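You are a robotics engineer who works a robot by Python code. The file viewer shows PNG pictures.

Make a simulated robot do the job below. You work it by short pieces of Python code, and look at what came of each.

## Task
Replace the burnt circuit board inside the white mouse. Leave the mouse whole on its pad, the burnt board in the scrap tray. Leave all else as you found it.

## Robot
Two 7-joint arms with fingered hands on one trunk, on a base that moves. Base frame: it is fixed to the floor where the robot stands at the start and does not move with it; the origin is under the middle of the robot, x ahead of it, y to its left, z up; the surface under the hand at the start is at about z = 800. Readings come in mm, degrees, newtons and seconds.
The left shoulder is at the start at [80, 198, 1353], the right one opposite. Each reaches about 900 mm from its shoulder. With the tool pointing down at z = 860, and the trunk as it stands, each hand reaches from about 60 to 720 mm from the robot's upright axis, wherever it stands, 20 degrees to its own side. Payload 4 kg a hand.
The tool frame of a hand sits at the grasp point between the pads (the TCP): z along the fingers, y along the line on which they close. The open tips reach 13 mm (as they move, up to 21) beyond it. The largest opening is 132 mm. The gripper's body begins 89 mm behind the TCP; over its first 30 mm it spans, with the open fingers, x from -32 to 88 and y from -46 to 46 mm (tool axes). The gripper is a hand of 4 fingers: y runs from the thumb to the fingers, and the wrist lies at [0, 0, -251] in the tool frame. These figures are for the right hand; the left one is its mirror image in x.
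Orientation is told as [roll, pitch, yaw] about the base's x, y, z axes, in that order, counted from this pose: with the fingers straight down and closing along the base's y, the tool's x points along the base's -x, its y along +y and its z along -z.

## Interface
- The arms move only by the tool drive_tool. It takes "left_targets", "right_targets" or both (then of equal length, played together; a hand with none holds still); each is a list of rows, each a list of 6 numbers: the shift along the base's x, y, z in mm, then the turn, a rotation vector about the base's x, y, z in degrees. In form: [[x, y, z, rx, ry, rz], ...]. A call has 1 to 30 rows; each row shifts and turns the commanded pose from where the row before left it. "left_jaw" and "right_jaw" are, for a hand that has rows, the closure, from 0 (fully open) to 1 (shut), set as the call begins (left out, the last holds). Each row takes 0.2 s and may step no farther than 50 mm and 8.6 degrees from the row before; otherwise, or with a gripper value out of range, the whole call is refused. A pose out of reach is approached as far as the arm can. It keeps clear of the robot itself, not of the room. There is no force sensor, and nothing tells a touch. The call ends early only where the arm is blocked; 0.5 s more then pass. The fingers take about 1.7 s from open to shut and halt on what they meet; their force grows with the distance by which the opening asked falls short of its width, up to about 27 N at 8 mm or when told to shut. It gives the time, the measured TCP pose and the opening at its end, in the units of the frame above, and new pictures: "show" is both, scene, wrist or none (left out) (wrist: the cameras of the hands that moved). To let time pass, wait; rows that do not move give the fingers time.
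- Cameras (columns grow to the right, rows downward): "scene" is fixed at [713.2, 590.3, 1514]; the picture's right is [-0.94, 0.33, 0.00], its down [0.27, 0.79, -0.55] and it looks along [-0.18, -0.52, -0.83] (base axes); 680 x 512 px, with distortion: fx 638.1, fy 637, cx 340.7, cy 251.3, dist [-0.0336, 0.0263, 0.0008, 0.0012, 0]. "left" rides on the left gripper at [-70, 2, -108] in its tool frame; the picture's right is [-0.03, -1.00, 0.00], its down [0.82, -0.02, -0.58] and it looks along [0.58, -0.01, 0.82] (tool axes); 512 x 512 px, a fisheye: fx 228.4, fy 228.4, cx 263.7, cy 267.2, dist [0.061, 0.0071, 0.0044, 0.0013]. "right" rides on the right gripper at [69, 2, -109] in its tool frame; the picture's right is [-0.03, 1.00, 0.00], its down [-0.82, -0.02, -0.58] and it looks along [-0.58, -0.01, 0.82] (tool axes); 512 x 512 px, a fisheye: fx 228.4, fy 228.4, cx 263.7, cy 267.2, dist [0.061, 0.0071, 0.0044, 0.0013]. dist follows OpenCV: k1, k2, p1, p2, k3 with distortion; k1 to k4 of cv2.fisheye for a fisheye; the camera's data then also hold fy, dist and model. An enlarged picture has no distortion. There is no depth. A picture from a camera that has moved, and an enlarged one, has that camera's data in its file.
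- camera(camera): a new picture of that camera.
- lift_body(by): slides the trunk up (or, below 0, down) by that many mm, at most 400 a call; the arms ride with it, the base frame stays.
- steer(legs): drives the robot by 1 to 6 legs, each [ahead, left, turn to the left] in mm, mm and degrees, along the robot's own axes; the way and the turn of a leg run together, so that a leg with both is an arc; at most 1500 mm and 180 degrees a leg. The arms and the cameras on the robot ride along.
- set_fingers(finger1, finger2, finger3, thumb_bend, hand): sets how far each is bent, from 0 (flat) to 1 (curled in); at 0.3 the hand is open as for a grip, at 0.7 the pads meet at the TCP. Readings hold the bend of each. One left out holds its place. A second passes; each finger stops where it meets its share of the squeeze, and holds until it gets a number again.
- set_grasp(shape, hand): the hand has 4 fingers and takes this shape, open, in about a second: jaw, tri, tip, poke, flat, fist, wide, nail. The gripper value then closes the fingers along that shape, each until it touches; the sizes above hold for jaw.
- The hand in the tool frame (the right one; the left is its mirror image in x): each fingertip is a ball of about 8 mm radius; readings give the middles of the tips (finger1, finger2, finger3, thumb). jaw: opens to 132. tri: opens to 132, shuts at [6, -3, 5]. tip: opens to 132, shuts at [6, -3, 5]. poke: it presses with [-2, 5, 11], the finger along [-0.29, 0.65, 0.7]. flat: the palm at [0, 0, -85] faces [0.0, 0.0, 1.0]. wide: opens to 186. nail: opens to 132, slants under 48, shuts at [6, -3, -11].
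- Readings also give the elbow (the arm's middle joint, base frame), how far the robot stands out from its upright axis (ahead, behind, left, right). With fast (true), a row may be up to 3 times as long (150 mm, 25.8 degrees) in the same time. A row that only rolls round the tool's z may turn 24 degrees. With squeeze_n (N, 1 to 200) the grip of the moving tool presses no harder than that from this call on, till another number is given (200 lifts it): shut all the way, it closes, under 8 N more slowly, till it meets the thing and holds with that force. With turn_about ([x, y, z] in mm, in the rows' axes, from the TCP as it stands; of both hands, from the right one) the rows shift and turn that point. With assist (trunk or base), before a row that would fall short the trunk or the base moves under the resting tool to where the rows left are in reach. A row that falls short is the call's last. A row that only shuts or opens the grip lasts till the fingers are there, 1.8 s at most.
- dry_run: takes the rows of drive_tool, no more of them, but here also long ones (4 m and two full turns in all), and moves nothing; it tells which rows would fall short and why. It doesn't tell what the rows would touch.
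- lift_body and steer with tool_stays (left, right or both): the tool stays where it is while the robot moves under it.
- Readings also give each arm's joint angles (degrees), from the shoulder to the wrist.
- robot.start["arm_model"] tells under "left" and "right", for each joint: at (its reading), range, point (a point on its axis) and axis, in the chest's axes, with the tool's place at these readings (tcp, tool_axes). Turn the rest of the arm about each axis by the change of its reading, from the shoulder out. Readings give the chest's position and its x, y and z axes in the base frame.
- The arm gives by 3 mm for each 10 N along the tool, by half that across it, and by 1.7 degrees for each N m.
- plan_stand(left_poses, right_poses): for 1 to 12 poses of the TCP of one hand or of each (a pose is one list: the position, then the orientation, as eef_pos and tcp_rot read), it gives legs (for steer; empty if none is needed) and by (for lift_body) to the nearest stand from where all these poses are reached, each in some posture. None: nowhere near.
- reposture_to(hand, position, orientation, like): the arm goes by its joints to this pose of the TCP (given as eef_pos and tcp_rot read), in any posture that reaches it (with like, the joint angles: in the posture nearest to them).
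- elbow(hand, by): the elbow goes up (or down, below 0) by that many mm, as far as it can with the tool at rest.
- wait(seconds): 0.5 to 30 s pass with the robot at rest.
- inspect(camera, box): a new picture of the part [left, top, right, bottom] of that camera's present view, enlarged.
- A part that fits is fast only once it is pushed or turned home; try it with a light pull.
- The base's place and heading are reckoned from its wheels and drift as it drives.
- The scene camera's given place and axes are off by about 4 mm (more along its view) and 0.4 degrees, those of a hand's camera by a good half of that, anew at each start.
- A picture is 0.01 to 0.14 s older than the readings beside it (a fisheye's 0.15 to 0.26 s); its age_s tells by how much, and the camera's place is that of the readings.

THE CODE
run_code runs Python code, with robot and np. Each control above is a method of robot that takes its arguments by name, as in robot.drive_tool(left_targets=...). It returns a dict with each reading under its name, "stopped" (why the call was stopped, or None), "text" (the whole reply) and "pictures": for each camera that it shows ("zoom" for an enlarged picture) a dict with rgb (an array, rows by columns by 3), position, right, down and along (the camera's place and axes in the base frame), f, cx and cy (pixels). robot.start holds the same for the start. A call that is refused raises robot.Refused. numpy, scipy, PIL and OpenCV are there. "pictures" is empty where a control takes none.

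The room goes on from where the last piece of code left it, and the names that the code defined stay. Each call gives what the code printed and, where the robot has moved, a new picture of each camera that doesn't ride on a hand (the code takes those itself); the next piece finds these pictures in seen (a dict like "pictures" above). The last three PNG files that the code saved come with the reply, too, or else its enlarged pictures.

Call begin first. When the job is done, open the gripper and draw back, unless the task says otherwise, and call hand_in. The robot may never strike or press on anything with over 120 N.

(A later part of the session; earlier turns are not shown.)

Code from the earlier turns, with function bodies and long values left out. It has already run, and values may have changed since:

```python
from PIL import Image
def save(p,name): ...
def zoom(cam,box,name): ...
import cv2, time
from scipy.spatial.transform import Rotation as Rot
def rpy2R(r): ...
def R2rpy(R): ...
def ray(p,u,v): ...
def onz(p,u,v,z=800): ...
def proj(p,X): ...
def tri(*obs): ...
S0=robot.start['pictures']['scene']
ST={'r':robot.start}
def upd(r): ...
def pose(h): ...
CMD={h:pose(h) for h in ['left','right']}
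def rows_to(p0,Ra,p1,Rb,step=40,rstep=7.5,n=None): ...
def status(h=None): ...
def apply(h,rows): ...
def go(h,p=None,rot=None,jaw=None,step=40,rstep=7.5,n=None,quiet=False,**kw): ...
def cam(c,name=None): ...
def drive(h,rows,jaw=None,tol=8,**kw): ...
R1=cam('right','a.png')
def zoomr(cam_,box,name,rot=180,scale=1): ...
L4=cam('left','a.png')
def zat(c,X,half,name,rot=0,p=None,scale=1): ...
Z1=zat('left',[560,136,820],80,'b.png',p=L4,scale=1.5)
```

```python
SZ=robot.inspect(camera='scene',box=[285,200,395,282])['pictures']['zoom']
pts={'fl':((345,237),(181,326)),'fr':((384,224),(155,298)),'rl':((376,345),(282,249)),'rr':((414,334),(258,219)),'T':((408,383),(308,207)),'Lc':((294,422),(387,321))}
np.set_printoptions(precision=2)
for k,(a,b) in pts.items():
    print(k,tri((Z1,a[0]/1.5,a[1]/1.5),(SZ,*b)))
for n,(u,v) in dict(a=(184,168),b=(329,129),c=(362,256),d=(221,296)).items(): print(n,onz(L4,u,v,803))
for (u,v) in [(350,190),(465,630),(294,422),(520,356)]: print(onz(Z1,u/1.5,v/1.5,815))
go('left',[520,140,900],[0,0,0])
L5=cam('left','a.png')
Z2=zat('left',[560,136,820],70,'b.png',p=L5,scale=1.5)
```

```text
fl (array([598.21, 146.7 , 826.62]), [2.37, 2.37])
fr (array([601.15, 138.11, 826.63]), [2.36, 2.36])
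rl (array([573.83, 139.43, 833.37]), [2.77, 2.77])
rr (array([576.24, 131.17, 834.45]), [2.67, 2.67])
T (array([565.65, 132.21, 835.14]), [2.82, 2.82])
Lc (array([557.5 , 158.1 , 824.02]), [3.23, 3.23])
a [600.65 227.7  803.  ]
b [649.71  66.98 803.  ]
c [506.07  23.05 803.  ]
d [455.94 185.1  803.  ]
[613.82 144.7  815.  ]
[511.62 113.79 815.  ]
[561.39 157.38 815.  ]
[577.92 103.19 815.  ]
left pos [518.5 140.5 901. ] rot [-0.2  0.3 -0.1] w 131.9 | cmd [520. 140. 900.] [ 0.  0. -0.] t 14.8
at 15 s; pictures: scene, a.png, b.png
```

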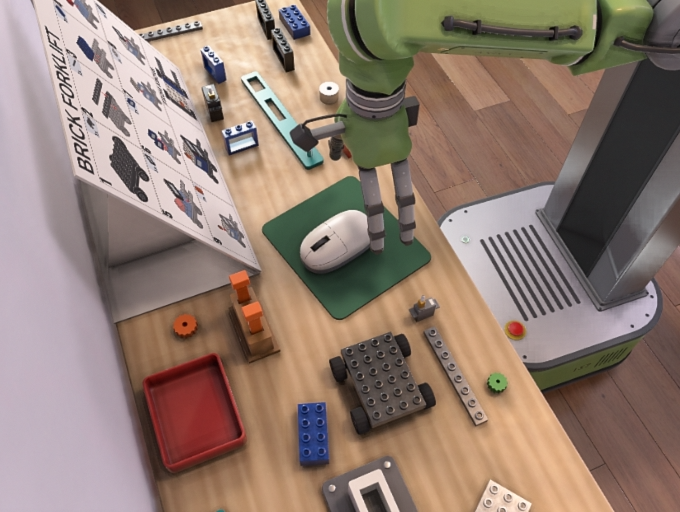

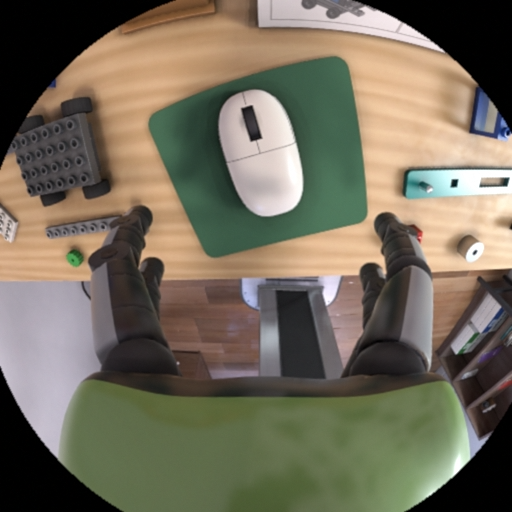

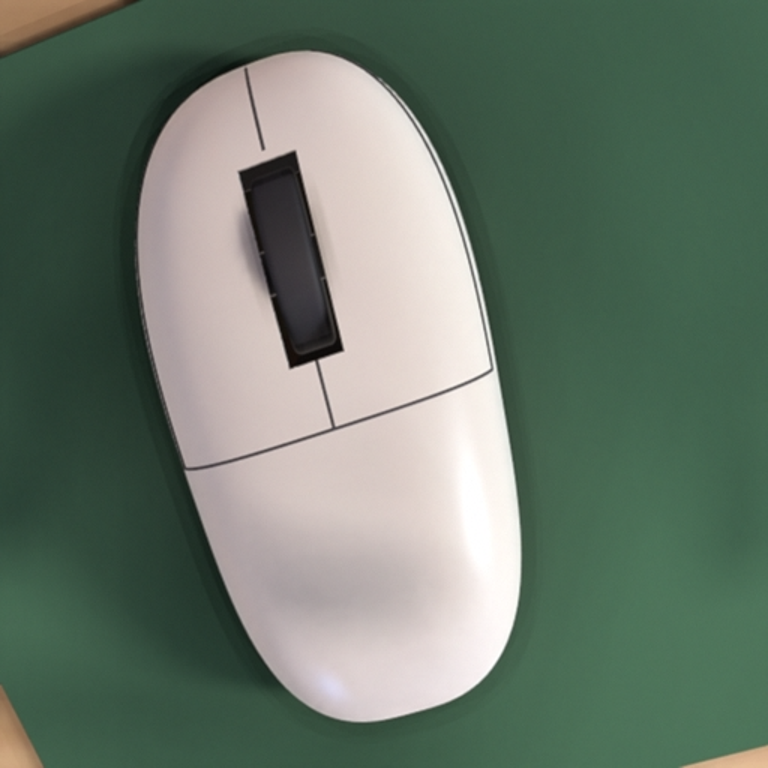

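```python
go('left',[480,230,980],[0,0,0])
go('right',[440,-250,1000],[0,0,0])
print(onz(S0,445,222,250),onz(S0,520,365,250))
r=upd(robot.steer(legs=[[20,120,0]])); print(r['text'])
CMD={h:pose(h) for h in ['left','right']}
```

```text
left pos [479.  228.8 980.4] rot [-0.2  0.2 -0.1] w 131.9 | cmd [480. 230. 980.] [ 0.  0. -0.] t 16.6
TEXT: ["right hand out of reach, approached as far as the arm can: row 1 (row 1: the arm would meet the robot's body; short by 14.0 mm and 5.0 degrees)"]
SHORT/STOPPED None 84.3 31.6
right pos [ 423.7 -290.1 1072.3] rot [ -7.2 -13.7 -26.8] w 131.8 | cmd [ 423.7 -290.1 1072.3] [ -7.2 -13.7 -26.8] t 17.1
[ 167.78 -202.35  250.  ] [172.55 196.09 250.  ]
t: 19.0
left_eef_pos: [500.2, 351.0, 980.0]
left_tcp_rot: [-0.3, 0.2, -0.1]
left_gripper_width: 131.9
left_shape: jaw
left_bend: [0.3, 0.3, 0.3, 0.3]
left_fingertips: [[-18.1, 74.6, 5.4], [18.6, 74.5, 4.8], [17.7, -73.8, 5.7], [-18.0, -74.0, 5.6]]
left_joint angles: [4.4, -22.5, 85.5, 48.1, 122.5, 144.7, -152.1]
left_elbow: [202.4, 326.9, 1155.4]
right_eef_pos: [443.9, -167.7, 1072.6]
right_tcp_rot: [-7.3, -13.7, -26.8]
right_gripper_width: 131.8
right_shape: jaw
right_bend: [0.3, 0.3, 0.3, 0.3]
right_fingertips: [[18.3, 73.7, 5.1], [-18.1, 73.9, 5.2], [-17.6, -73.4, 4.7], [17.5, -73.7, 5.5]]
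right_joint angles: [7.1, -39.6, 90.6, 78.5, 92.2, 164.5, 28.4]
right_elbow: [144.0, -82.2, 1147.6]
trunk travel left (down, up): [-766.0, 74.0]
robot x, y, heading: [23.4, 120.1, 0.1]
stands out: [574.0, 275.0, 312.0, 376.0]
chest position: [21.9, 123.7, 1354.8]
chest axes: [[1.0, -0.0003, -0.0018], [0.0003, 1.0, -0.0013], [0.0018, 0.0013, 1.0]]
at 19 s; pictures: scene
```

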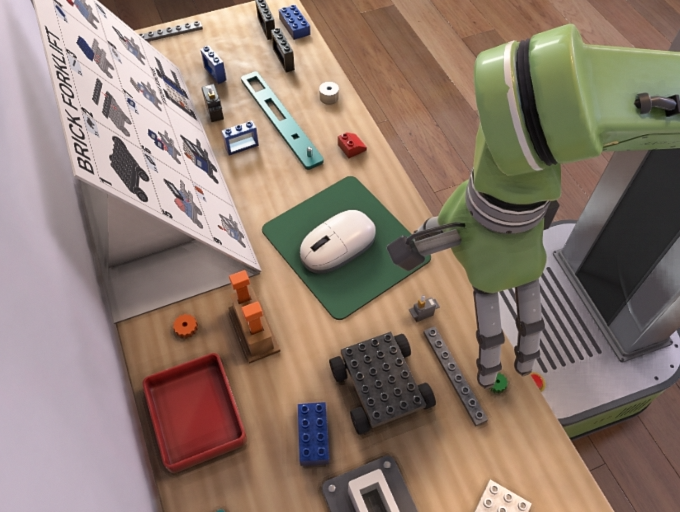

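```python
try:
    r=upd(robot.reposture_to(hand='right',position=[480,-120,1000],orientation=[0,-10,0],like=[-12.3, 2.0, 35.1, 76.4, 118.3, 149.9, 40.6])); print(r['text'])
except robot.Refused as e: print(e)
CMD={h:pose(h) for h in ['left','right']}
print(robot.dry_run(right_targets=rows_to(*CMD['right'],[380,60,860],rpy2R([0,-45,15])))['text'])
```

```text
t: 20.8
left_eef_pos: [500.2, 350.1, 980.9]
left_tcp_rot: [-0.2, 0.2, -0.2]
left_gripper_width: 131.9
left_shape: jaw
left_bend: [0.3, 0.3, 0.3, 0.3]
left_fingertips: [[-18.1, 74.6, 5.4], [18.6, 74.5, 4.8], [17.7, -73.8, 5.7], [-18.0, -74.0, 5.6]]
left_joint angles: [4.4, -22.5, 85.6, 48.1, 122.5, 144.7, -152.1]
left_elbow: [203.2, 330.9, 1157.0]
right_eef_pos: [481.1, -119.6, 1000.6]
right_tcp_rot: [-0.3, -10.2, 0.0]
right_gripper_width: 131.8
right_shape: jaw
right_bend: [0.3, 0.3, 0.3, 0.3]
right_fingertips: [[18.3, 73.7, 5.1], [-18.1, 73.9, 5.2], [-17.6, -73.4, 4.7], [17.5, -73.7, 5.5]]
right_joint angles: [7.4, -25.5, 67.1, 83.4, 116.4, 153.5, 18.4]
right_elbow: [166.9, -86.0, 1105.5]
trunk travel left (down, up): [-766.0, 74.0]
robot x, y, heading: [23.4, 119.8, 0.1]
stands out: [574.0, 275.0, 311.0, 325.0]
chest position: [22.3, 120.8, 1355.2]
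chest axes: [[1.0, -0.0005, -0.0018], [0.0005, 1.0, 0.0], [0.0018, 0.0, 1.0]]
every row is in reach
right fingertips at the last pose, as now bent (base frame): [[351.0, 129.0, 843.0], [375.0, 136.0, 869.0], [414.0, -7.0, 868.0], [390.0, -14.0, 843.0]]
at 21 s; pictures: scene
```

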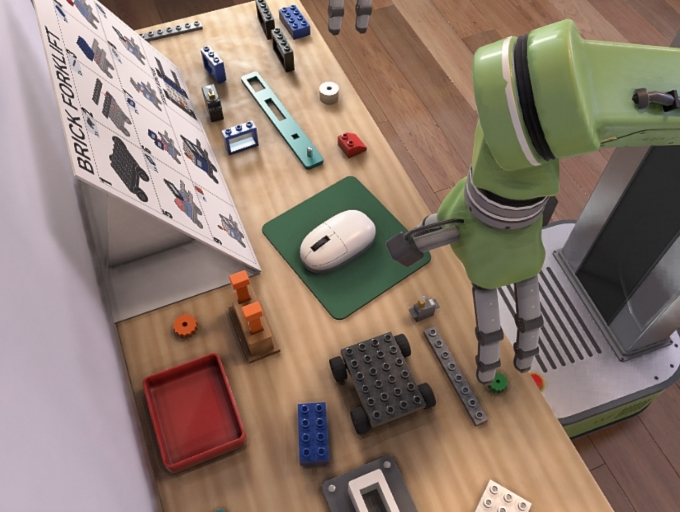

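```python
go('right',[440,60,930],[0,-40,15])
go('right',[420,70,865],[0,-45,15])
R2=cam('right')
Image.fromarray(R2['rgb']).rotate(180).save('a.png')
print(R2['position'])
Z3=zat('right',[560,130,815],40,'b.png',rot=180,p=R2,scale=1.5)
```

```text
right pos [441.5  59.8 930.3] rot [  0.2 -39.6  15. ] w 131.8 | cmd [440.  60. 930.] [ -0. -40.  15.] t 22.4
right pos [417.1  68.7 864. ] rot [  0.1 -44.8  15.2] w 131.8 | cmd [420.  70. 865.] [ -0. -45.  15.] t 23.3
[296.5  37.3 891.8]
at 23 s; pictures: scene, a.png, b.png
```

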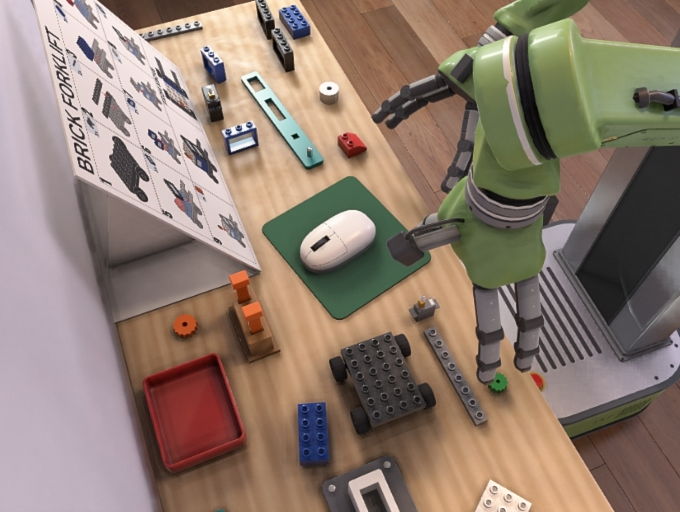

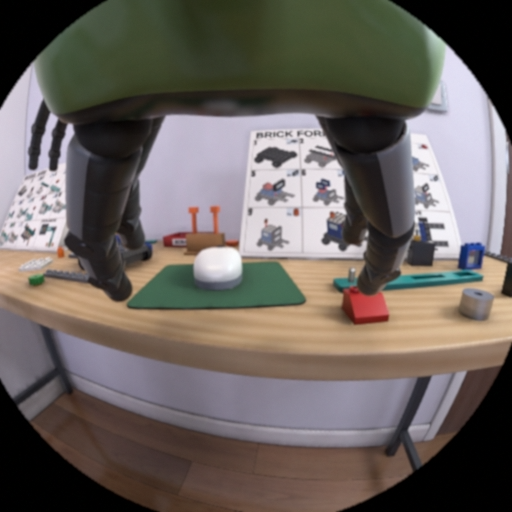

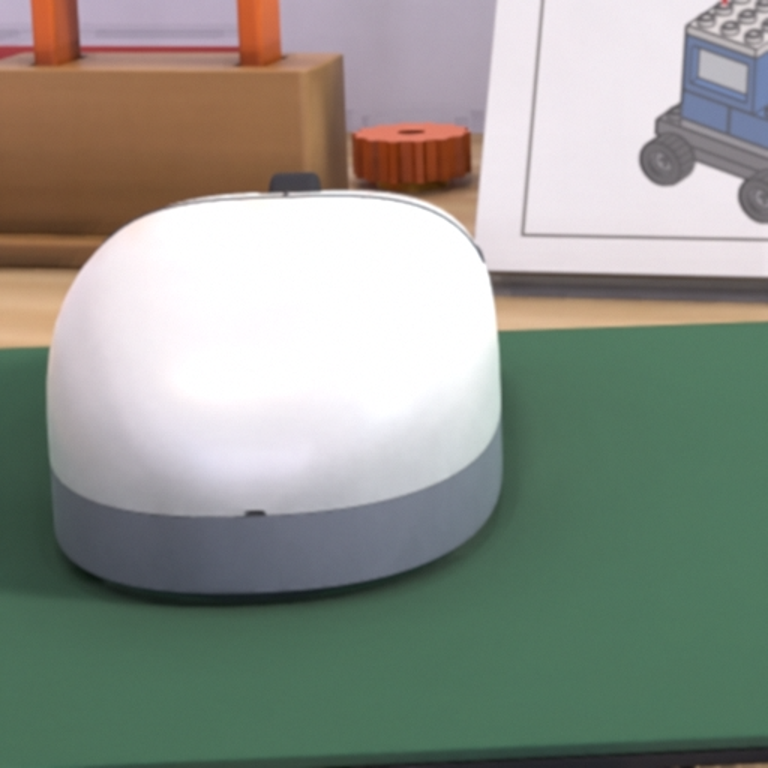

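```python
print({k:v for k,v in Z3.items() if k!='rgb'})
print({k:v for k,v in R2.items() if k!='rgb'})
print(proj(R2,[560,130,815]),proj(Z3,[560,130,815]), (511-proj(Z3,[560,130,815]))*1.5)
R3=cam('right'); print({k:v for k,v in R3.items() if k!='rgb'})
Z4=zat('right',[560,130,815],40,'b.png',rot=180,p=R3,scale=1.5)
Image.fromarray(R3['rgb']).rotate(180).save('a.png')
print({k:v for k,v in seen['scene'].items() if k!='rgb'})
```

```text
{'position': array([296.5,  37.3, 891.8]), 'right': array([-0.25,  0.97,  0.02]), 'down': array([0.17, 0.02, 0.98]), 'along': array([ 0.95,  0.25, -0.17]), 'f': 1411.8, 'cx': 137.1, 'cy': 399.8, 'age_s': 0.164}
{'position': array([296.5,  37.3, 891.8]), 'right': array([-0.25,  0.97,  0.02]), 'down': array([0.17, 0.02, 0.98]), 'along': array([ 0.95,  0.25, -0.17]), 'f': 228.4, 'cx': 263.7, 'cy': 267.2, 'fy': 228.4, 'dist': array([0.06, 0.01, 0.  , 0.  ]), 'model': 'fisheye', 'age_s': 0.164}
[281.72 244.59] [248.97 259.46] [393.04 377.32]
{'position': array([296.5,  37.3, 891.8]), 'right': array([-0.25,  0.97,  0.02]), 'down': array([0.17, 0.02, 0.98]), 'along': array([ 0.95,  0.25, -0.17]), 'f': 228.4, 'cx': 263.7, 'cy': 267.2, 'fy': 228.4, 'dist': array([0.06, 0.01, 0.  , 0.  ]), 'model': 'fisheye', 'age_s': 0.164}
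{'position': array([ 713.2,  590.3, 1514. ]), 'right': array([-0.94,  0.33,  0.  ]), 'down': array([ 0.27,  0.79, -0.55]), 'along': array([-0.18, -0.52, -0.83]), 'f': 638.1, 'cx': 340.7, 'cy': 251.3, 'fy': 637.0, 'dist': array([-0.03,  0.03,  0.  ,  0.  ,  0.  ]), 'model': 'radial', 'age_s': 0.095}
at 23 s; pictures: b.png, a.png
```

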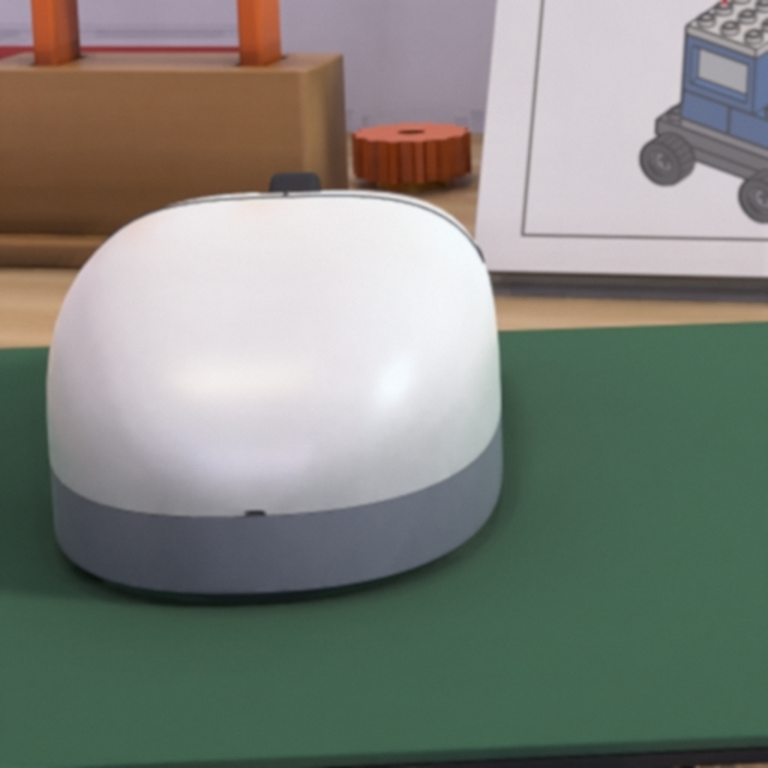

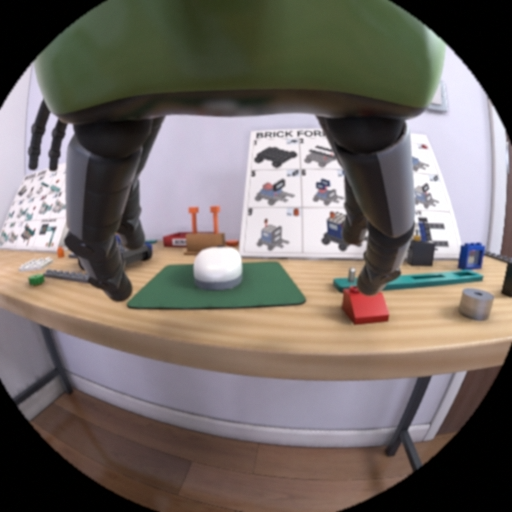

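```python
def tips(h):
    p,R=pose(h); return [p+R@np.array(t) for t in ST['r'][h+'_fingertips']]
print(onz(Z4,511-255/1.5,511-513/1.5,813.5))
S=cam('scene')
im=S['rgb'].copy()
for h in ['left','right']:
    for t in tips(h):
        u,v=proj(S,t); print(h,t,u,v); cv2.circle(im,(int(round(u)),int(round(v))),2,(255,0,0),-1)
Image.fromarray(im).resize((1360,1024),Image.BICUBIC).save('a.png')
for n,(u,v) in dict(rearleft=(127,307),rearright=(306,303),frontleft=(163,264),frontright=(279,261)).items(): print(n,onz(R3,511-u,511-v,803))
```

```text
[508.33 128.77 813.5 ]
left [518.44 424.42 975.28] 485.5662750758954 379.2482257432698
left [481.74 424.45 976.  ] 522.2794150733325 366.4210756777682
left [482.12 276.14 975.62] 453.299059942762 239.7054680114114
left [517.82 275.82 975.6 ] 421.1243730750558 248.89927247261446
right [388.62 137.34 847.58] 459.4743682606324 194.70166522138155
right [413.56 144.33 873.16] 447.22795834187076 191.20517466269794
right [451.68   2.04 872.98] 379.88628063473425 123.23875855176303
right [428.27  -4.63 847.67] 392.5021245198865 128.9006205482464
rearleft [442.54 192.83 803.  ]
rearright [492.27  34.03 803.  ]
frontleft [591.8  253.88 803.  ]
frontright [644.73  76.9  803.  ]
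at 23 s; pictures: a.png
```

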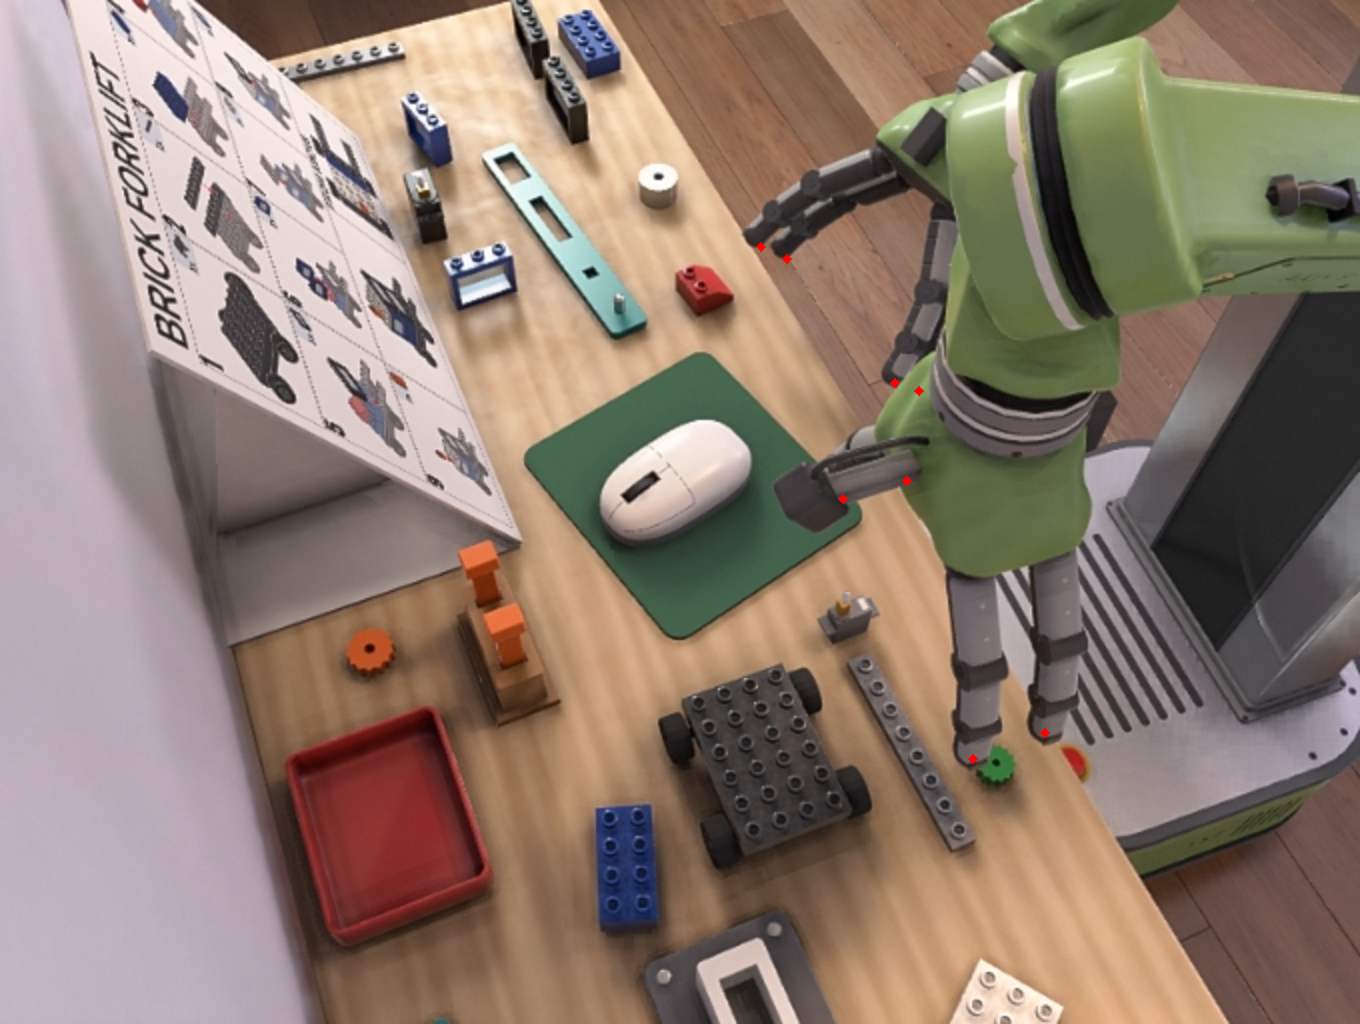

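```python
go('left',[480,450,980],[0,0,0])
def snap(h,settle=True):
    if settle: upd(robot.wait(seconds=0.5))
    r=robot.camera(camera=h); p=r['pictures'][h]
    P,R=pose(h); p['tcp']=P; p['R']=R; p['hand']=h
    return p
CALR=[]
for P,rot in [([470,110,910],[0,-30,15]),([530,130,900],[0,0,15]),([560,140,890],[0,20,15]),([540,110,900],[0,5,60]),([540,130,910],[20,0,45]),([540,150,900],[0,5,-30]),([540,130,910],[-20,0,-10]),([550,140,950],[0,15,15])]:
    r=go('right',P,rot)
    CALR.append(snap('right'))
W=np.vstack([np.hstack([np.rot90(c['rgb'],2) for c in CALR[:4]]),np.hstack([np.rot90(c['rgb'],2) for c in CALR[4:]])])
Image.fromarray(W).save('a.png')
```

```text
left pos [478.9 450.5 979.1] rot [-0.1 -0.1 -0.1] w 131.9 | cmd [480. 450. 980.] [ 0.  0. -0.] t 24.5
right pos [466.8 109.9 909.8] rot [  0.2 -29.9  14.9] w 131.8 | cmd [470. 110. 910.] [  0. -30.  15.] t 25.6
right pos [529.3 129.9 899. ] rot [ 0.3  0.3 14.9] w 131.8 | cmd [530. 130. 900.] [ 0.  0. 15.] t 28.2
right pos [560.8 139.8 888.5] rot [ 0.3 20.3 15. ] w 131.8 | cmd [560. 140. 890.] [-0. 20. 15.] t 29.8
right pos [539.2 109.2 899.4] rot [ 0.1  5.  60.1] w 131.8 | cmd [540. 110. 900.] [ 0.  5. 60.] t 32.2
right pos [540.6 128.1 909.2] rot [20.3  0.1 45.1] w 131.8 | cmd [540. 130. 910.] [20. -0. 45.] t 34.0
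right pos [537.8 149.4 899.1] rot [  0.2   5.  -29.8] w 131.8 | cmd [540. 150. 900.] [ -0.   5. -30.] t 37.7
right pos [538.9 130.1 909. ] rot [-19.9   0.3 -10. ] w 131.8 | cmd [540. 130. 910.] [-20.   0. -10.] t 39.4
right pos [549.6 138.7 948.9] rot [ 0.4 15.  15.2] w 131.8 | cmd [550. 140. 950.] [-0. 15. 15.] t 41.4
at 42 s; pictures: scene
```

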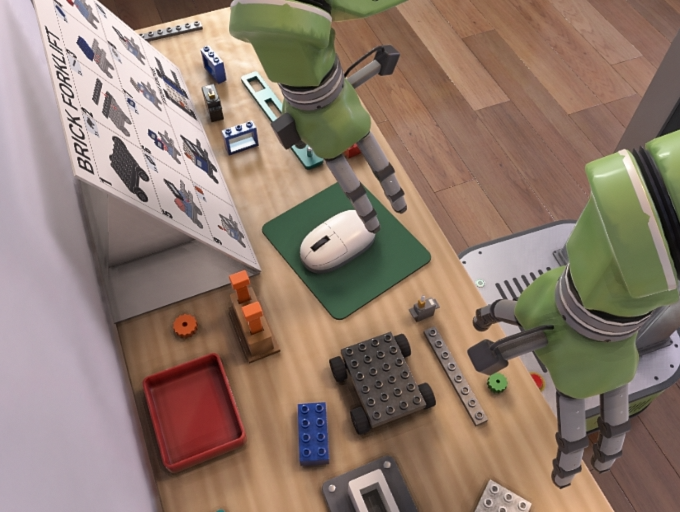

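View /workdir/runs/start0/a.png

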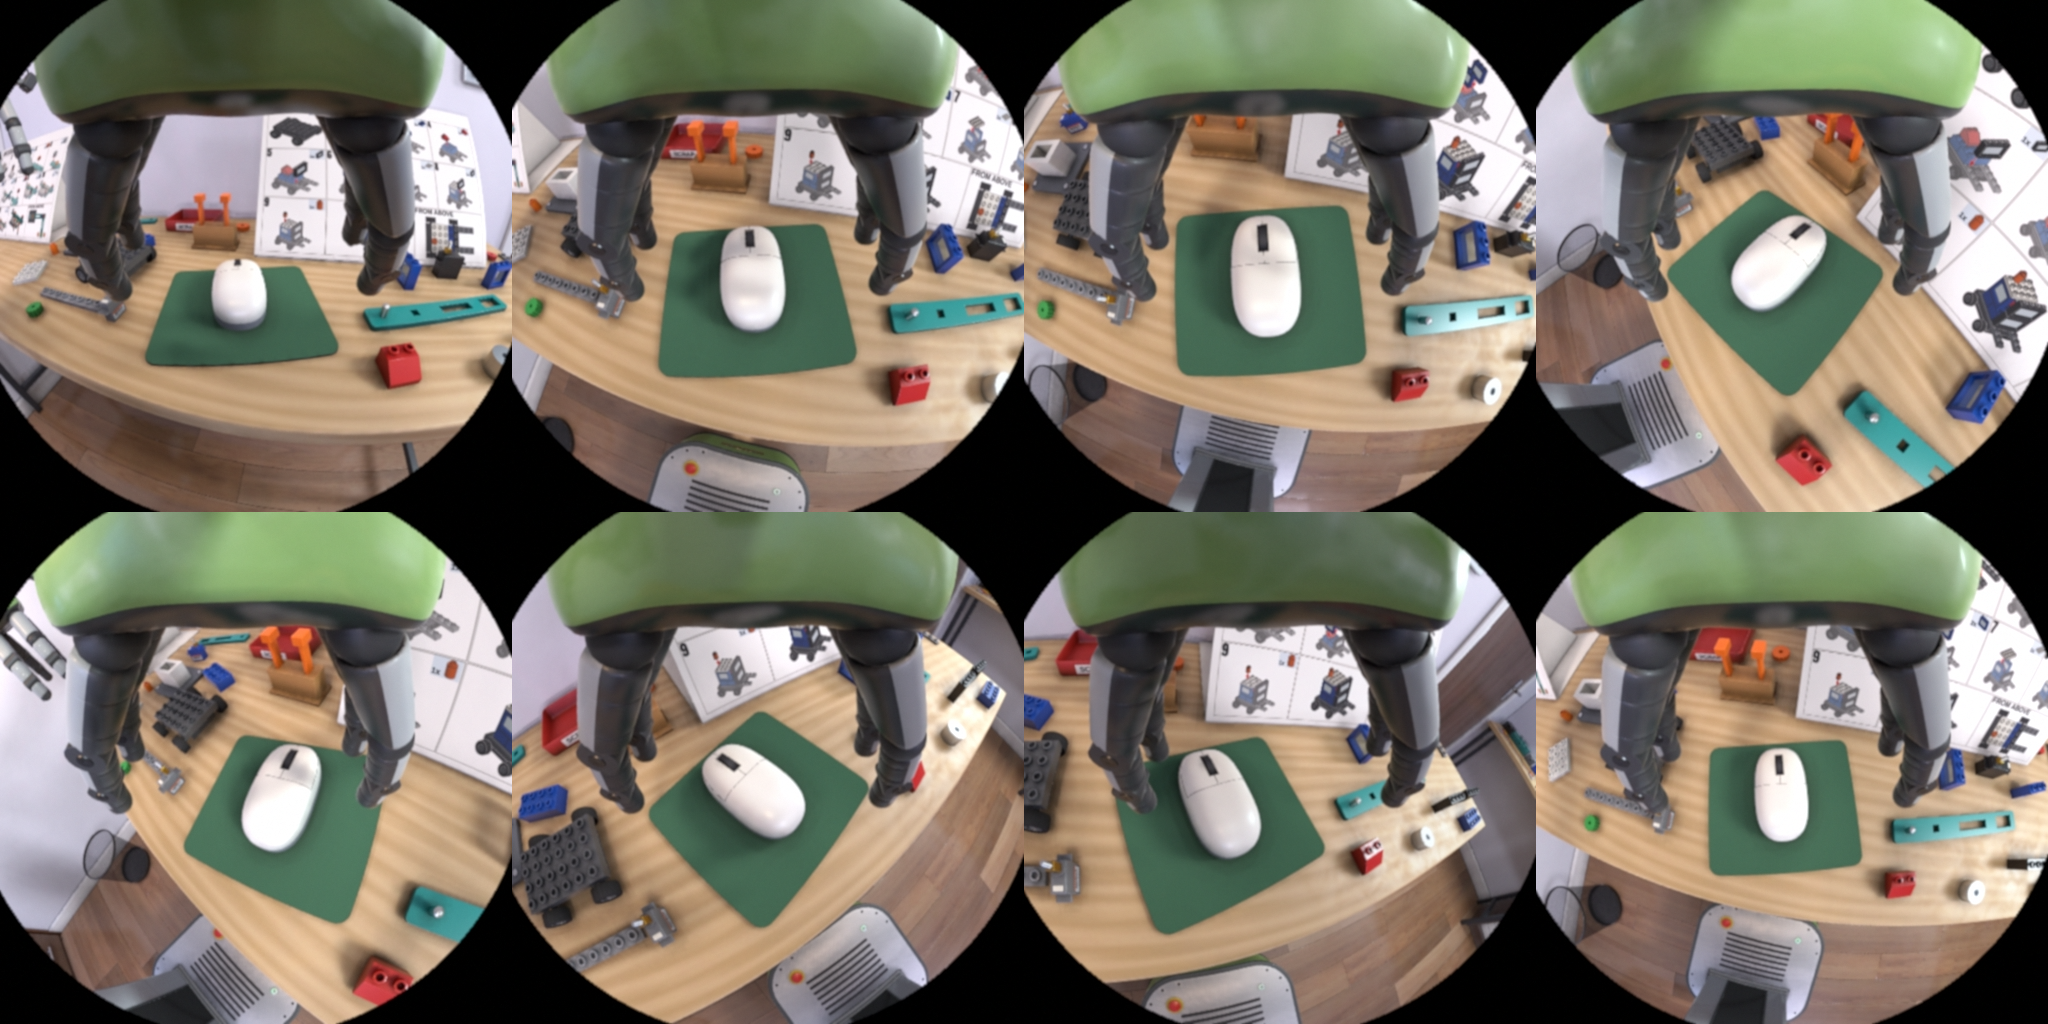

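```python
go('right',[480,-160,970],[0,0,0])
CALL=[]
go('left',[500,250,950],[0,-20,15])
for P,rot in [([540,140,900],[0,-30,15]),([560,140,900],[0,0,15]),([550,140,900],[15,-10,50]),([540,140,900],[0,0,105]),([540,140,910],[-15,0,150]),([540,140,900],[0,0,195]),([560,140,900],[0,-20,195]),([490,120,910],[0,25,195])]:
    r=go('left',P,rot)
    CALL.append(snap('left'))
W=np.vstack([np.hstack([c['rgb'] for c in CALL[:4]]),np.hstack([c['rgb'] for c in CALL[4:]])])
Image.fromarray(W).resize((1400,700)).save('a.png')
print(r['text'])
```

```text
right pos [ 479.9 -163.   968.4] rot [0.4 0.3 0. ] w 131.8 | cmd [ 480. -160.  970.] [ 0.  0. -0.] t 44.5
left pos [499.2 249.6 949.4] rot [  0.3 -20.3  15. ] w 131.9 | cmd [500. 250. 950.] [ -0. -20.  15.] t 46.2
left pos [541.  141.3 899.6] rot [ -0.2 -29.9  15.3] w 131.9 | cmd [540. 140. 900.] [  0. -30.  15.] t 48.2
left pos [560.4 140.9 899.6] rot [ 0.3  0.1 14.9] w 131.9 | cmd [560. 140. 900.] [ 0.  0. 15.] t 50.3
left pos [550.1 141.1 899.9] rot [ 15.2 -10.   50.2] w 131.9 | cmd [550. 140. 900.] [ 15. -10.  50.] t 52.3
left pos [539.7 140.3 900.4] rot [  0.3   0.1 105. ] w 131.9 | cmd [540. 140. 900.] [  0.   0. 105.] t 54.8
left pos [540.7 140.5 910.2] rot [-14.9   0.  150.1] w 131.9 | cmd [540. 140. 910.] [-15.   0. 150.] t 57.1
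left pos [540.1 141.7 899.6] rot [   0.     0.  -165.2] w 131.9 | cmd [540. 140. 900.] [   0.    0. -165.] t 59.3
left pos [561.3 141.  899.2] rot [   0.3  -20.1 -164.9] w 131.9 | cmd [560. 140. 900.] [   0.  -20. -165.] t 60.9
left pos [489.8 120.4 912.1] rot [   0.2   25.  -165. ] w 131.9 | cmd [490. 120. 910.] [   0.   25. -165.] t 63.0
t: 63.0
left_eef_pos: [489.8, 120.4, 912.1]
left_tcp_rot: [0.2, 25.0, -165.0]
left_gripper_width: 131.9
left_shape: jaw
left_bend: [0.3, 0.3, 0.3, 0.3]
left_fingertips: [[-18.1, 74.6, 5.4], [18.6, 74.5, 4.8], [17.7, -73.8, 5.7], [-18.0, -74.0, 5.6]]
left_joint angles: [-38.2, -3.1, 19.5, 99.6, 117.0, 123.7, 93.8]
left_elbow: [155.8, 272.7, 1036.5]
right_eef_pos: [479.9, -162.2, 969.6]
right_tcp_rot: [0.4, 0.3, 0.0]
right_gripper_width: 131.8
right_shape: jaw
right_bend: [0.3, 0.3, 0.3, 0.3]
right_fingertips: [[18.3, 73.7, 5.1], [-18.1, 73.9, 5.2], [-17.6, -73.4, 4.7], [17.5, -73.7, 5.5]]
right_joint angles: [12.9, -23.8, 80.8, 54.7, 121.4, 146.5, 18.2]
right_elbow: [194.1, -97.0, 1142.3]
left joints allow a turn about the tool's z of: [280.0, -80.0]
trunk travel left (down, up): [-763.0, 77.0]
robot x, y, heading: [23.4, 119.8, 0.1]
stands out: [519.0, 275.0, 292.0, 367.0]
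chest position: [22.3, 121.2, 1357.4]
chest axes: [[1.0, -0.0005, -0.0011], [0.0005, 1.0, 0.0006], [0.0011, -0.0006, 1.0]]
at 63 s; pictures: scene, a.png
```

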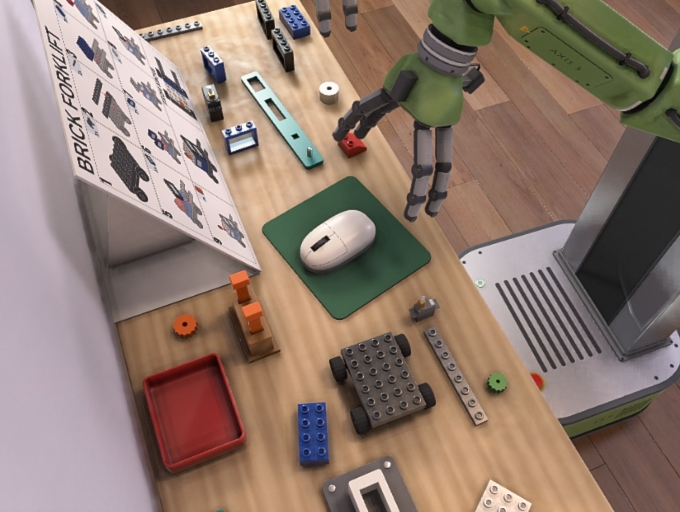

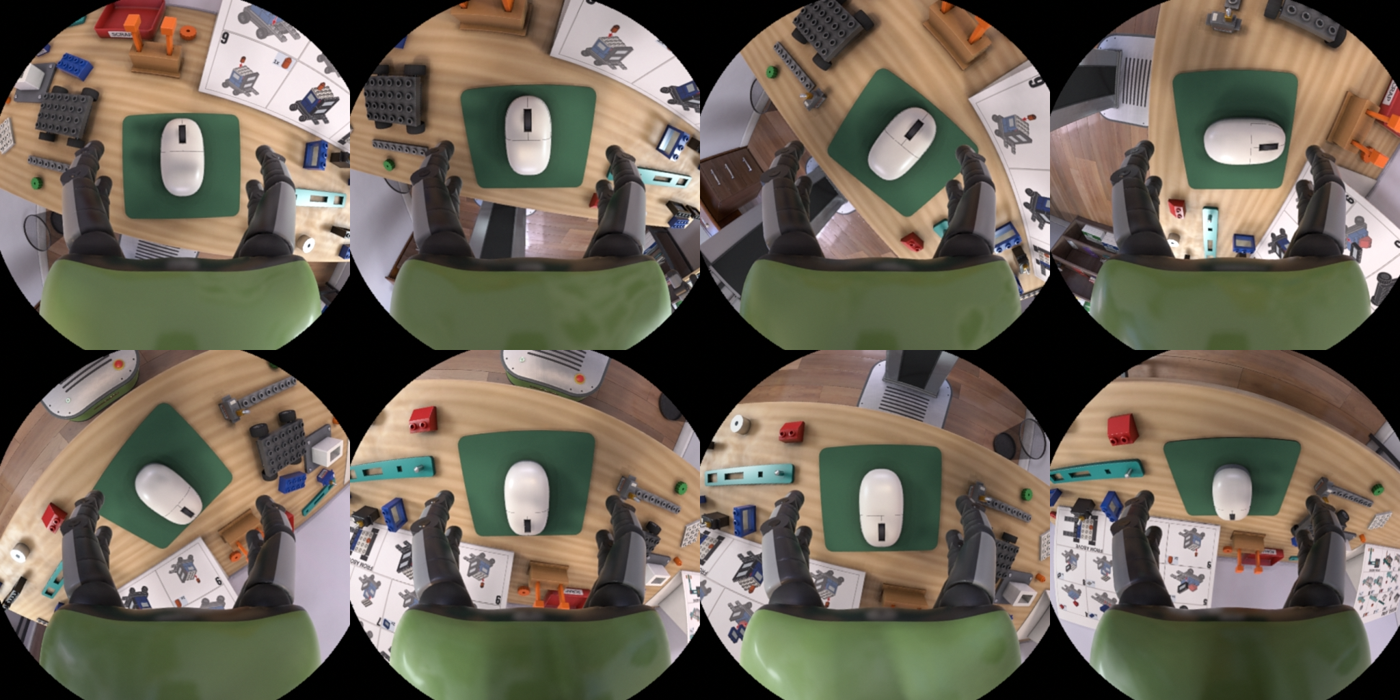

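```python
from scipy import ndimage as ndi
from scipy.optimize import least_squares
def rays_cam(p,uv):
    uv=np.asarray(uv,float).reshape(-1,2); fy=p.get('fy',p['f'])
    x=(uv[:,0]-p['cx'])/p['f'];y=(uv[:,1]-p['cy'])/fy
    if p.get('model')=='fisheye':
        td=np.hypot(x,y);k=p['dist'];t=td.copy()
        for i in range(30): t=td/(1+k[0]*t**2+k[1]*t**4+k[2]*t**6+k[3]*t**8)
        return np.c_[np.sin(t)*x/td,np.sin(t)*y/td,np.cos(t)]
    if p.get('model')=='radial':
        K=np.array([[p['f'],0,p['cx']],[0,fy,p['cy']],[0,0,1.]])
        q=cv2.undistortPoints(uv.reshape(-1,1,2),K,np.array(p['dist']))[:,0]; x,y=q[:,0],q[:,1]
    d=np.c_[x,y,np.ones(len(x))]; return d/np.linalg.norm(d,axis=1)[:,None]
def camR(p):
    M=np.c_[p['right'],p['down'],p['along']]; U,s,V=np.linalg.svd(M); return U@V
def padedges(p,c=(540,135,803)):
    im=p['rgb'].astype(float); R_,G,B=im[...,0],im[...,1],im[...,2]
    m=(G>R_*1.15)&(G>B*1.03)&(G>25)
    lab,n=ndi.label(m)
    cand=[]
    for d in [(-50,20),(-50,-40),(0,55),(20,-55),(-60,0)]:
        u,v=proj(p,np.array(c)+[d[0],d[1],0]).round().astype(int)
        if 0<=u<im.shape[1] and 0<=v<im.shape[0] and lab[v,u]>0: cand.append(lab[v,u])
    m=np.isin(lab,cand)
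    cs,_=cv2.findContours(m.astype(np.uint8),cv2.RETR_EXTERNAL,cv2.CHAIN_APPROX_NONE)
    C=max(cs,key=len)[:,0].astype(float); out=[]
    for i in range(0,len(C),3):
        t=C[(i+5)%len(C)]-C[i-5]; t/=np.linalg.norm(t)+1e-9; nrm=np.array([-t[1],t[0]])
        s=np.arange(-5,6.01,0.25); P=C[i]+s[:,None]*nrm
        pr=[ndi.map_coordinates(im[...,k],[P[:,1],P[:,0]],order=1) for k in range(3)]
        a=np.array([q[:4].mean() for q in pr]);b=np.array([q[-4:].mean() for q in pr])
        if not(a[1]>a[0]*1.15 and b[0]>b[1]*1.1 and b[1]>b[2]*1.12 and b[0]>110): continue
        h=(a[0]+b[0])/2; k=np.where((pr[0][:-1]<h)&(pr[0][1:]>=h))[0]
        if len(k)!=1: continue
        k=k[0]; ss=s[k]+0.25*(h-pr[0][k])/(pr[0][k+1]-pr[0][k]); out.append(C[i]+ss*nrm)
    return np.array(out)
for c in CALR+CALL: c['E']=padedges(c); c['D']=rays_cam(c,c['E'])
print([len(c['E']) for c in CALR+CALL])
def corr_pose(p,m):
    Rc=camR(p); return np.array(p['position'])+Rc@m[:3], Rc@Rot.from_rotvec(m[3:],degrees=True).as_matrix()
def padres(c,pad,m,t=2.5):
    o,Rc=corr_pose(c,m); d=c['D']@Rc.T; x0,y0,z0,yaw,a,b,rad=pad
    cs,sn=np.cos(np.radians(yaw)),np.sin(np.radians(yaw)); res=[]
    for z in (z0,z0+t):
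        X=o+d*((z-o[2])/d[:,2])[:,None]; u=(X[:,0]-x0)*cs+(X[:,1]-y0)*sn; v=-(X[:,0]-x0)*sn+(X[:,1]-y0)*cs
        q=np.c_[abs(u)-a+rad,abs(v)-b+rad]; res.append(np.linalg.norm(np.maximum(q,0),axis=1)+np.minimum(q.max(1),0)-rad)
    return np.minimum(*res)
for name,CS in [('right',CALR),('left',CALL)]:
    f=lambda x: np.r_[np.concatenate([padres(c,x[:7],x[7:]) for c in CS]),x[7:10]/2.5*2,x[10:]/0.25*2]
    s=least_squares(f,[550,138,800,16.5,77,86,8,0,0,0,0,0,0],loss='soft_l1',f_scale=0.5)
    print(name,s.x,[round(float(np.std(padres(c,s.x[:7],s.x[7:]))),2) for c in CS])
```

```text
[142, 187, 206, 148, 150, 152, 156, 162, 201, 203, 151, 206, 140, 193, 199, 159]
right [548.52 139.54 798.2   16.98  80.08  90.09  12.66  -0.31  -0.64   0.01  -0.31  -0.36   0.52] [0.27, 0.19, 0.65, 0.31, 0.84, 0.35, 0.66, 0.24]
left [548.3  138.79 799.4   18.84  78.87  88.92  12.36  -2.27   3.95   1.15   0.08   1.06  -1.24] [0.48, 0.65, 0.64, 0.75, 0.38, 0.42, 0.56, 0.39]
at 63 s; pictures: none, as the robot has not moved
```

```python
pad0=np.array([548.5,139.2,800,17.5,80,90,12.5])
for c in CALR+CALL:
    s=least_squares(lambda m:padres(c,pad0,m),np.zeros(6),loss='soft_l1',f_scale=0.3)
    Rc=camR(c); m=s.x
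    o,Rn=corr_pose(c,m)
    # shift of the apparent pad centre, in base frame
    dX=(np.array(c['position'])+Rc@(Rn.T@(pad0[:3]-o)))-pad0[:3]
    print(c['hand'],R2rpy(c['R']).round(0),'cam t',m[:3],'r',m[3:],'| base r',Rc@m[3:],'padshift',dX,'sd',round(float(np.std(s.fun)),2))
for c in CALR[:3]+CALL[:3]:
    print(c['R'].T@(c['position']-c['tcp']), (c['R'].T@camR(c)).round(3).ravel())
```

```text
right [  0. -30.  15.] cam t [-1.13  1.54 -1.12] r [-0.22 -0.1   0.15] | base r [ 0.15 -0.19 -0.16] padshift [-0.64  1.31 -2.63] sd 0.2
right [ 0.  0. 15.] cam t [-2.57  0.14 -1.68] r [-0.33  0.18  0.13] | base r [ 0.29 -0.27 -0.  ] padshift [-0.77  1.64 -2.  ] sd 0.13
right [ 0. 20. 15.] cam t [-1.72 -0.66 -1.58] r [-0.22  0.07  0.11] | base r [ 0.15 -0.19 -0.09] padshift [-0.12  1.38 -1.42] sd 0.11
right [ 0.  5. 60.] cam t [-2.    0.08 -0.95] r [-0.3   0.12  0.15] | base r [ 0.35 -0.01 -0.07] padshift [-1.61  0.13 -1.36] sd 0.18
right [20.  0. 45.] cam t [-2.87  0.07 -1.95] r [-0.36  0.16  0.19] | base r [ 0.39 -0.06 -0.19] padshift [-2.    1.74 -1.17] sd 0.1
right [  0.   5. -30.] cam t [-3.42  0.47 -0.77] r [-0.22  0.38  0.33] | base r [ 0.3  -0.45 -0.09] padshift [ 0.14  1.89 -1.18] sd 0.17
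right [-20.   0. -10.] cam t [-4.77  1.5  -0.15] r [-0.26  0.45  0.56] | base r [ 0.62 -0.44 -0.09] padshift [-1.88  2.11 -2.71] sd 0.19
right [ 0. 15. 15.] cam t [-2.59 -0.35 -1.93] r [-0.39  0.05  0.27] | base r [ 0.23 -0.35 -0.24] padshift [-1.37  1.81 -1.97] sd 0.14
left [ -0. -30.  15.] cam t [ 0.06  3.3  -3.04] r [ 0.05  0.38 -0.08] | base r [-0.34 -0.15  0.11] padshift [ 2.23  2.25 -3.38] sd 0.09
left [ 0.  0. 15.] cam t [-1.35  5.61 -2.09] r [ 0.1   0.37 -0.05] | base r [-0.24 -0.17  0.26] padshift [ 2.88  0.91 -4.8 ] sd 0.17
left [ 15. -10.  50.] cam t [-0.71  4.96 -2.84] r [ 0.33  0.49 -0.14] | base r [ 0.1  -0.55  0.24] padshift [-0.65  2.82 -4.13] sd 0.15
left [  0.   0. 105.] cam t [-0.77  5.01 -1.56] r [ 0.3   0.16 -0.19] | base r [0.3  0.06 0.25] padshift [-0.25  2.05 -3.8 ] sd 0.18
left [-15.  -0. 150.] cam t [ 0.32  2.94 -2.09] r [-0.45  0.22 -0.22] | base r [-0.2  -0.47  0.19] padshift [-2.6   1.55 -4.08] sd 0.15
left [   0.    0. -165.] cam t [-0.14  4.14 -1.86] r [-0.26  0.37 -0.11] | base r [ 0.3  -0.18  0.3 ] padshift [-2.83 -2.01 -4.22] sd 0.16
left [   0.  -20. -165.] cam t [ 1.05  5.13 -3.14] r [-0.01  0.   -0.2 ] | base r [-0.05 -0.02  0.19] padshift [-3.7  -2.02 -4.4 ] sd 0.15
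left [   0.   25. -165.] cam t [ 0.38  4.46 -1.96] r [-0.11  0.17 -0.23] | base r [-0.08 -0.14  0.27] padshift [-0.59 -1.07 -5.16] sd 0.19
[  71.28    1.12 -107.31] [-0.02 -0.81 -0.58  1.   -0.02 -0.01 -0.   -0.58  0.81]
[  69.03    1.5  -108.43] [-0.03 -0.82 -0.58  1.   -0.02 -0.02  0.   -0.58  0.82]
[  68.5     1.28 -109.64] [-0.03 -0.81 -0.58  1.   -0.02 -0.02  0.   -0.58  0.81]
[ -70.75    1.92 -109.51] [-0.02  0.82  0.58 -1.   -0.02 -0.01  0.   -0.58  0.82]
[ -71.37    1.25 -110.99] [-0.03  0.82  0.58 -1.   -0.02 -0.01  0.   -0.58  0.82]
[ -68.75    1.73 -109.08] [-0.03  0.82  0.58 -1.   -0.02 -0.02 -0.   -0.58  0.82]
at 63 s; pictures: none, as the robot has not moved
```

```python
for i in range(6):
    r=robot.wait(seconds=1.0); c=robot.camera(camera='left'); p=c['pictures']['left']
    p['E']=padedges(p); p['D']=rays_cam(p,p['E'])
    s=least_squares(lambda m:padres(p,pad0,m),np.zeros(6),loss='soft_l1',f_scale=0.3)
    print(r['t'],r['left_eef_pos'],r['left_tcp_rot'],c.get('t'),c.get('left_eef_pos'),p['position'],corr_pose(p,s.x)[0],s.x[3:],r['chest position'])
print(c.keys())
```

```text
64.5 [490.3, 120.5, 911.6] [0.3, 24.9, -165.2] None None [386.2  91.2 979.7] [385.52  91.97 985.06] [-0.17  0.11 -0.23] [22.3, 121.0, 1355.7]
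65.5 [490.3, 120.5, 911.6] [0.3, 24.9, -165.2] None None [386.2  91.2 979.7] [385.62  91.83 984.9 ] [-0.17  0.13 -0.22] [22.2, 121.0, 1355.7]
66.5 [490.3, 120.5, 911.6] [0.3, 24.9, -165.2] None None [386.2  91.2 979.7] [385.61  92.01 984.99] [-0.16  0.11 -0.24] [22.2, 121.0, 1355.7]
67.5 [490.3, 120.5, 911.6] [0.3, 24.9, -165.2] None None [386.2  91.2 979.7] [385.61  92.   984.98] [-0.16  0.11 -0.23] [22.2, 121.0, 1355.7]
68.5 [490.3, 120.5, 911.6] [0.3, 24.9, -165.2] None None [386.2  91.2 979.7] [385.6   91.97 984.92] [-0.17  0.11 -0.23] [22.2, 121.0, 1355.7]
69.5 [490.3, 120.5, 911.6] [0.3, 24.9, -165.2] None None [386.2  91.2 979.7] [385.6   92.04 985.01] [-0.16  0.1  -0.24] [22.2, 121.0, 1355.7]
dict_keys(['stopped', 'text', 'taken', 'pictures'])
at 69 s; pictures: scene
```

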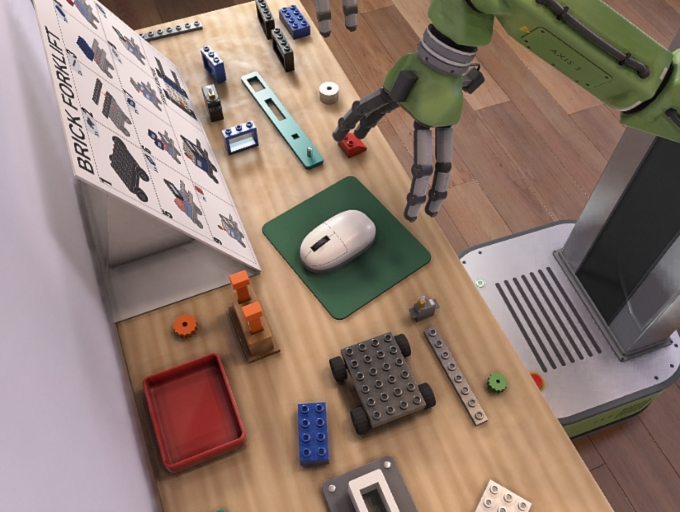

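```python
def T(R,p):
    M=np.eye(4);M[:3,:3]=R;M[:3,3]=p;return M
def Tv(v): return T(Rot.from_rotvec(v[3:],degrees=True).as_matrix(),v[:3])
inv=np.linalg.inv
def Tpad(x,y,z,yaw): return T(Rot.from_euler('z',yaw,degrees=True).as_matrix(),[x,y,z])
# refine pad dims with free per-view poses
def fitview(c,pad):
    s=least_squares(lambda m:padres(c,pad,m),c.get('m',np.zeros(6)),loss='soft_l1',f_scale=0.3); c['m']=s.x; return s
for b,rad in [(89.5,12.5),(90,12),(90,12.5),(90,13),(90.5,12.5)]:
    pd=pad0.copy();pd[5]=b;pd[6]=rad
    print(b,rad,sum(fitview(c,pd).cost for c in CALR+CALL))
for c in CALR+CALL:
    fitview(c,pad0); o,Rn=corr_pose(c,c['m']); c['Tpc']=inv(Tpad(*pad0[:4]))@T(Rn,o)
NOM={}
for h,CS in [('right',CALR),('left',CALL)]:
    NOM[h]=T(Rot.from_matrix([c['R'].T@camR(c) for c in CS]).mean().as_matrix(),np.mean([c['R'].T@(c['position']-c['tcp']) for c in CS],0)); print(NOM[h].round(3))
def toolT(c): return T(camR(c),c['position'])@inv(NOM[c['hand']])
def res(x,CS):
    out=[]
    for c in CS:
        m=x[5:11] if c['hand']=='right' else x[11:17]
        Tp=c['Tpc'].copy(); Tp[:3,3]*=x[4]
        A=Tpad(*x[:4])@Tp@inv(NOM[c['hand']]@Tv(m))
        for B in (T(c['R'],c['tcp']),toolT(c)):
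            out+=list((A[:3,3]-B[:3,3])/0.8)+list(Rot.from_matrix(A[:3,:3]@B[:3,:3].T).as_rotvec(degrees=True)/0.15)
    return np.r_[out,x[5:8]/2.5,x[8:11]/0.25,x[11:14]/2.5,x[14:17]/0.25,(x[4]-1)/0.01]
s=least_squares(res,np.r_[pad0[:4],1,np.zeros(12)],args=(CALR+CALL,))
print(s.x, s.x[4].round(4), np.sqrt(np.diag(inv(s.jac.T@s.jac))))
print((s.fun[:16*12].reshape(16,12)*np.tile([.8,.8,.8,.15,.15,.15],2)))
```

```text
89.5 12.5 63.30663858555718
90 12 31.232356037180246
90 12.5 27.64067010286634
90 13 27.992499599653144
90.5 12.5 41.286816323469374
[[  -0.03   -0.82   -0.58   69.68]
 [   1.     -0.02   -0.01    1.51]
 [   0.     -0.58    0.82 -108.46]
 [   0.      0.      0.      1.  ]]
[[  -0.03    0.82    0.58  -70.22]
 [  -1.     -0.02   -0.01    1.67]
 [  -0.     -0.58    0.82 -109.07]
 [   0.      0.      0.      1.  ]]
[548.43 139.27 798.28  17.63   1.    -2.69  -0.78   1.14  -0.28   0.23   0.13  -0.27   3.3    0.08  -0.01   0.33  -0.26] 0.9955 [0.19 0.19 0.56 0.08 0.   0.29 0.36 0.95 0.04 0.05 0.07 0.24 0.34 0.92 0.04 0.05 0.07]
[[-1.08  0.37 -1.17 -0.06 -0.04 -0.05 -0.41  0.65  0.45 -0.13  0.04 -0.17]
 [ 0.22 -0.13  0.15 -0.1  -0.04 -0.01 -0.4  -0.01  0.22 -0.03 -0.06  0.11]
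 [ 1.05  0.56  0.68 -0.22 -0.15  0.   -0.86  0.58 -0.09 -0.16  0.03  0.1 ]
 [ 0.61  0.26 -0.27 -0.12 -0.05 -0.   -0.36  0.44 -0.44 -0.03 -0.08  0.06]
 [-1.25  0.27 -1.2   0.02 -0.02  0.12  0.39 -1.18  0.13  0.02 -0.04  0.02]
 [ 0.8  -0.99  0.42  0.26  0.   -0.01  0.01 -0.44 -0.47  0.23 -0.07  0.04]
 [ 0.3  -1.49  0.26  0.47 -0.09 -0.01  1.21 -0.96  0.07  0.41 -0.14 -0.08]
 [-1.15  0.55  0.99 -0.07 -0.17  0.04 -0.23 -0.25  0.14 -0.09 -0.14 -0.07]
 [ 0.47  0.48  0.99  0.14 -0.   -0.13  0.48 -0.27  0.34 -0.05 -0.08 -0.04]
 [ 0.12  0.72  2.23 -0.06 -0.13  0.04 -1.1   0.78  0.31 -0.12 -0.14 -0.01]
 [-0.35 -1.37  0.05  0.07 -0.39  0.05  0.53 -0.1   0.28  0.14 -0.34  0.01]
 [ 0.97 -0.08 -1.08  0.38  0.18 -0.   -0.81 -0.34 -0.71  0.27  0.18 -0.02]
 [-0.44 -0.21 -0.86 -0.23 -0.27 -0.05 -0.41  0.19 -0.6  -0.25 -0.32 -0.07]
 [ 0.45 -0.81 -0.43  0.13 -0.18  0.11  0.24  0.38 -0.32  0.18 -0.21  0.03]
 [-0.26  1.1   1.06 -0.23 -0.34 -0.01  0.68  0.94  0.84 -0.29 -0.09 -0.01]
 [ 1.01  0.2  -1.62  0.07  0.02  0.05 -0.41  0.18 -0.34 -0.03 -0.12 -0.01]]
at 69 s; pictures: none, as the robot has not moved
```

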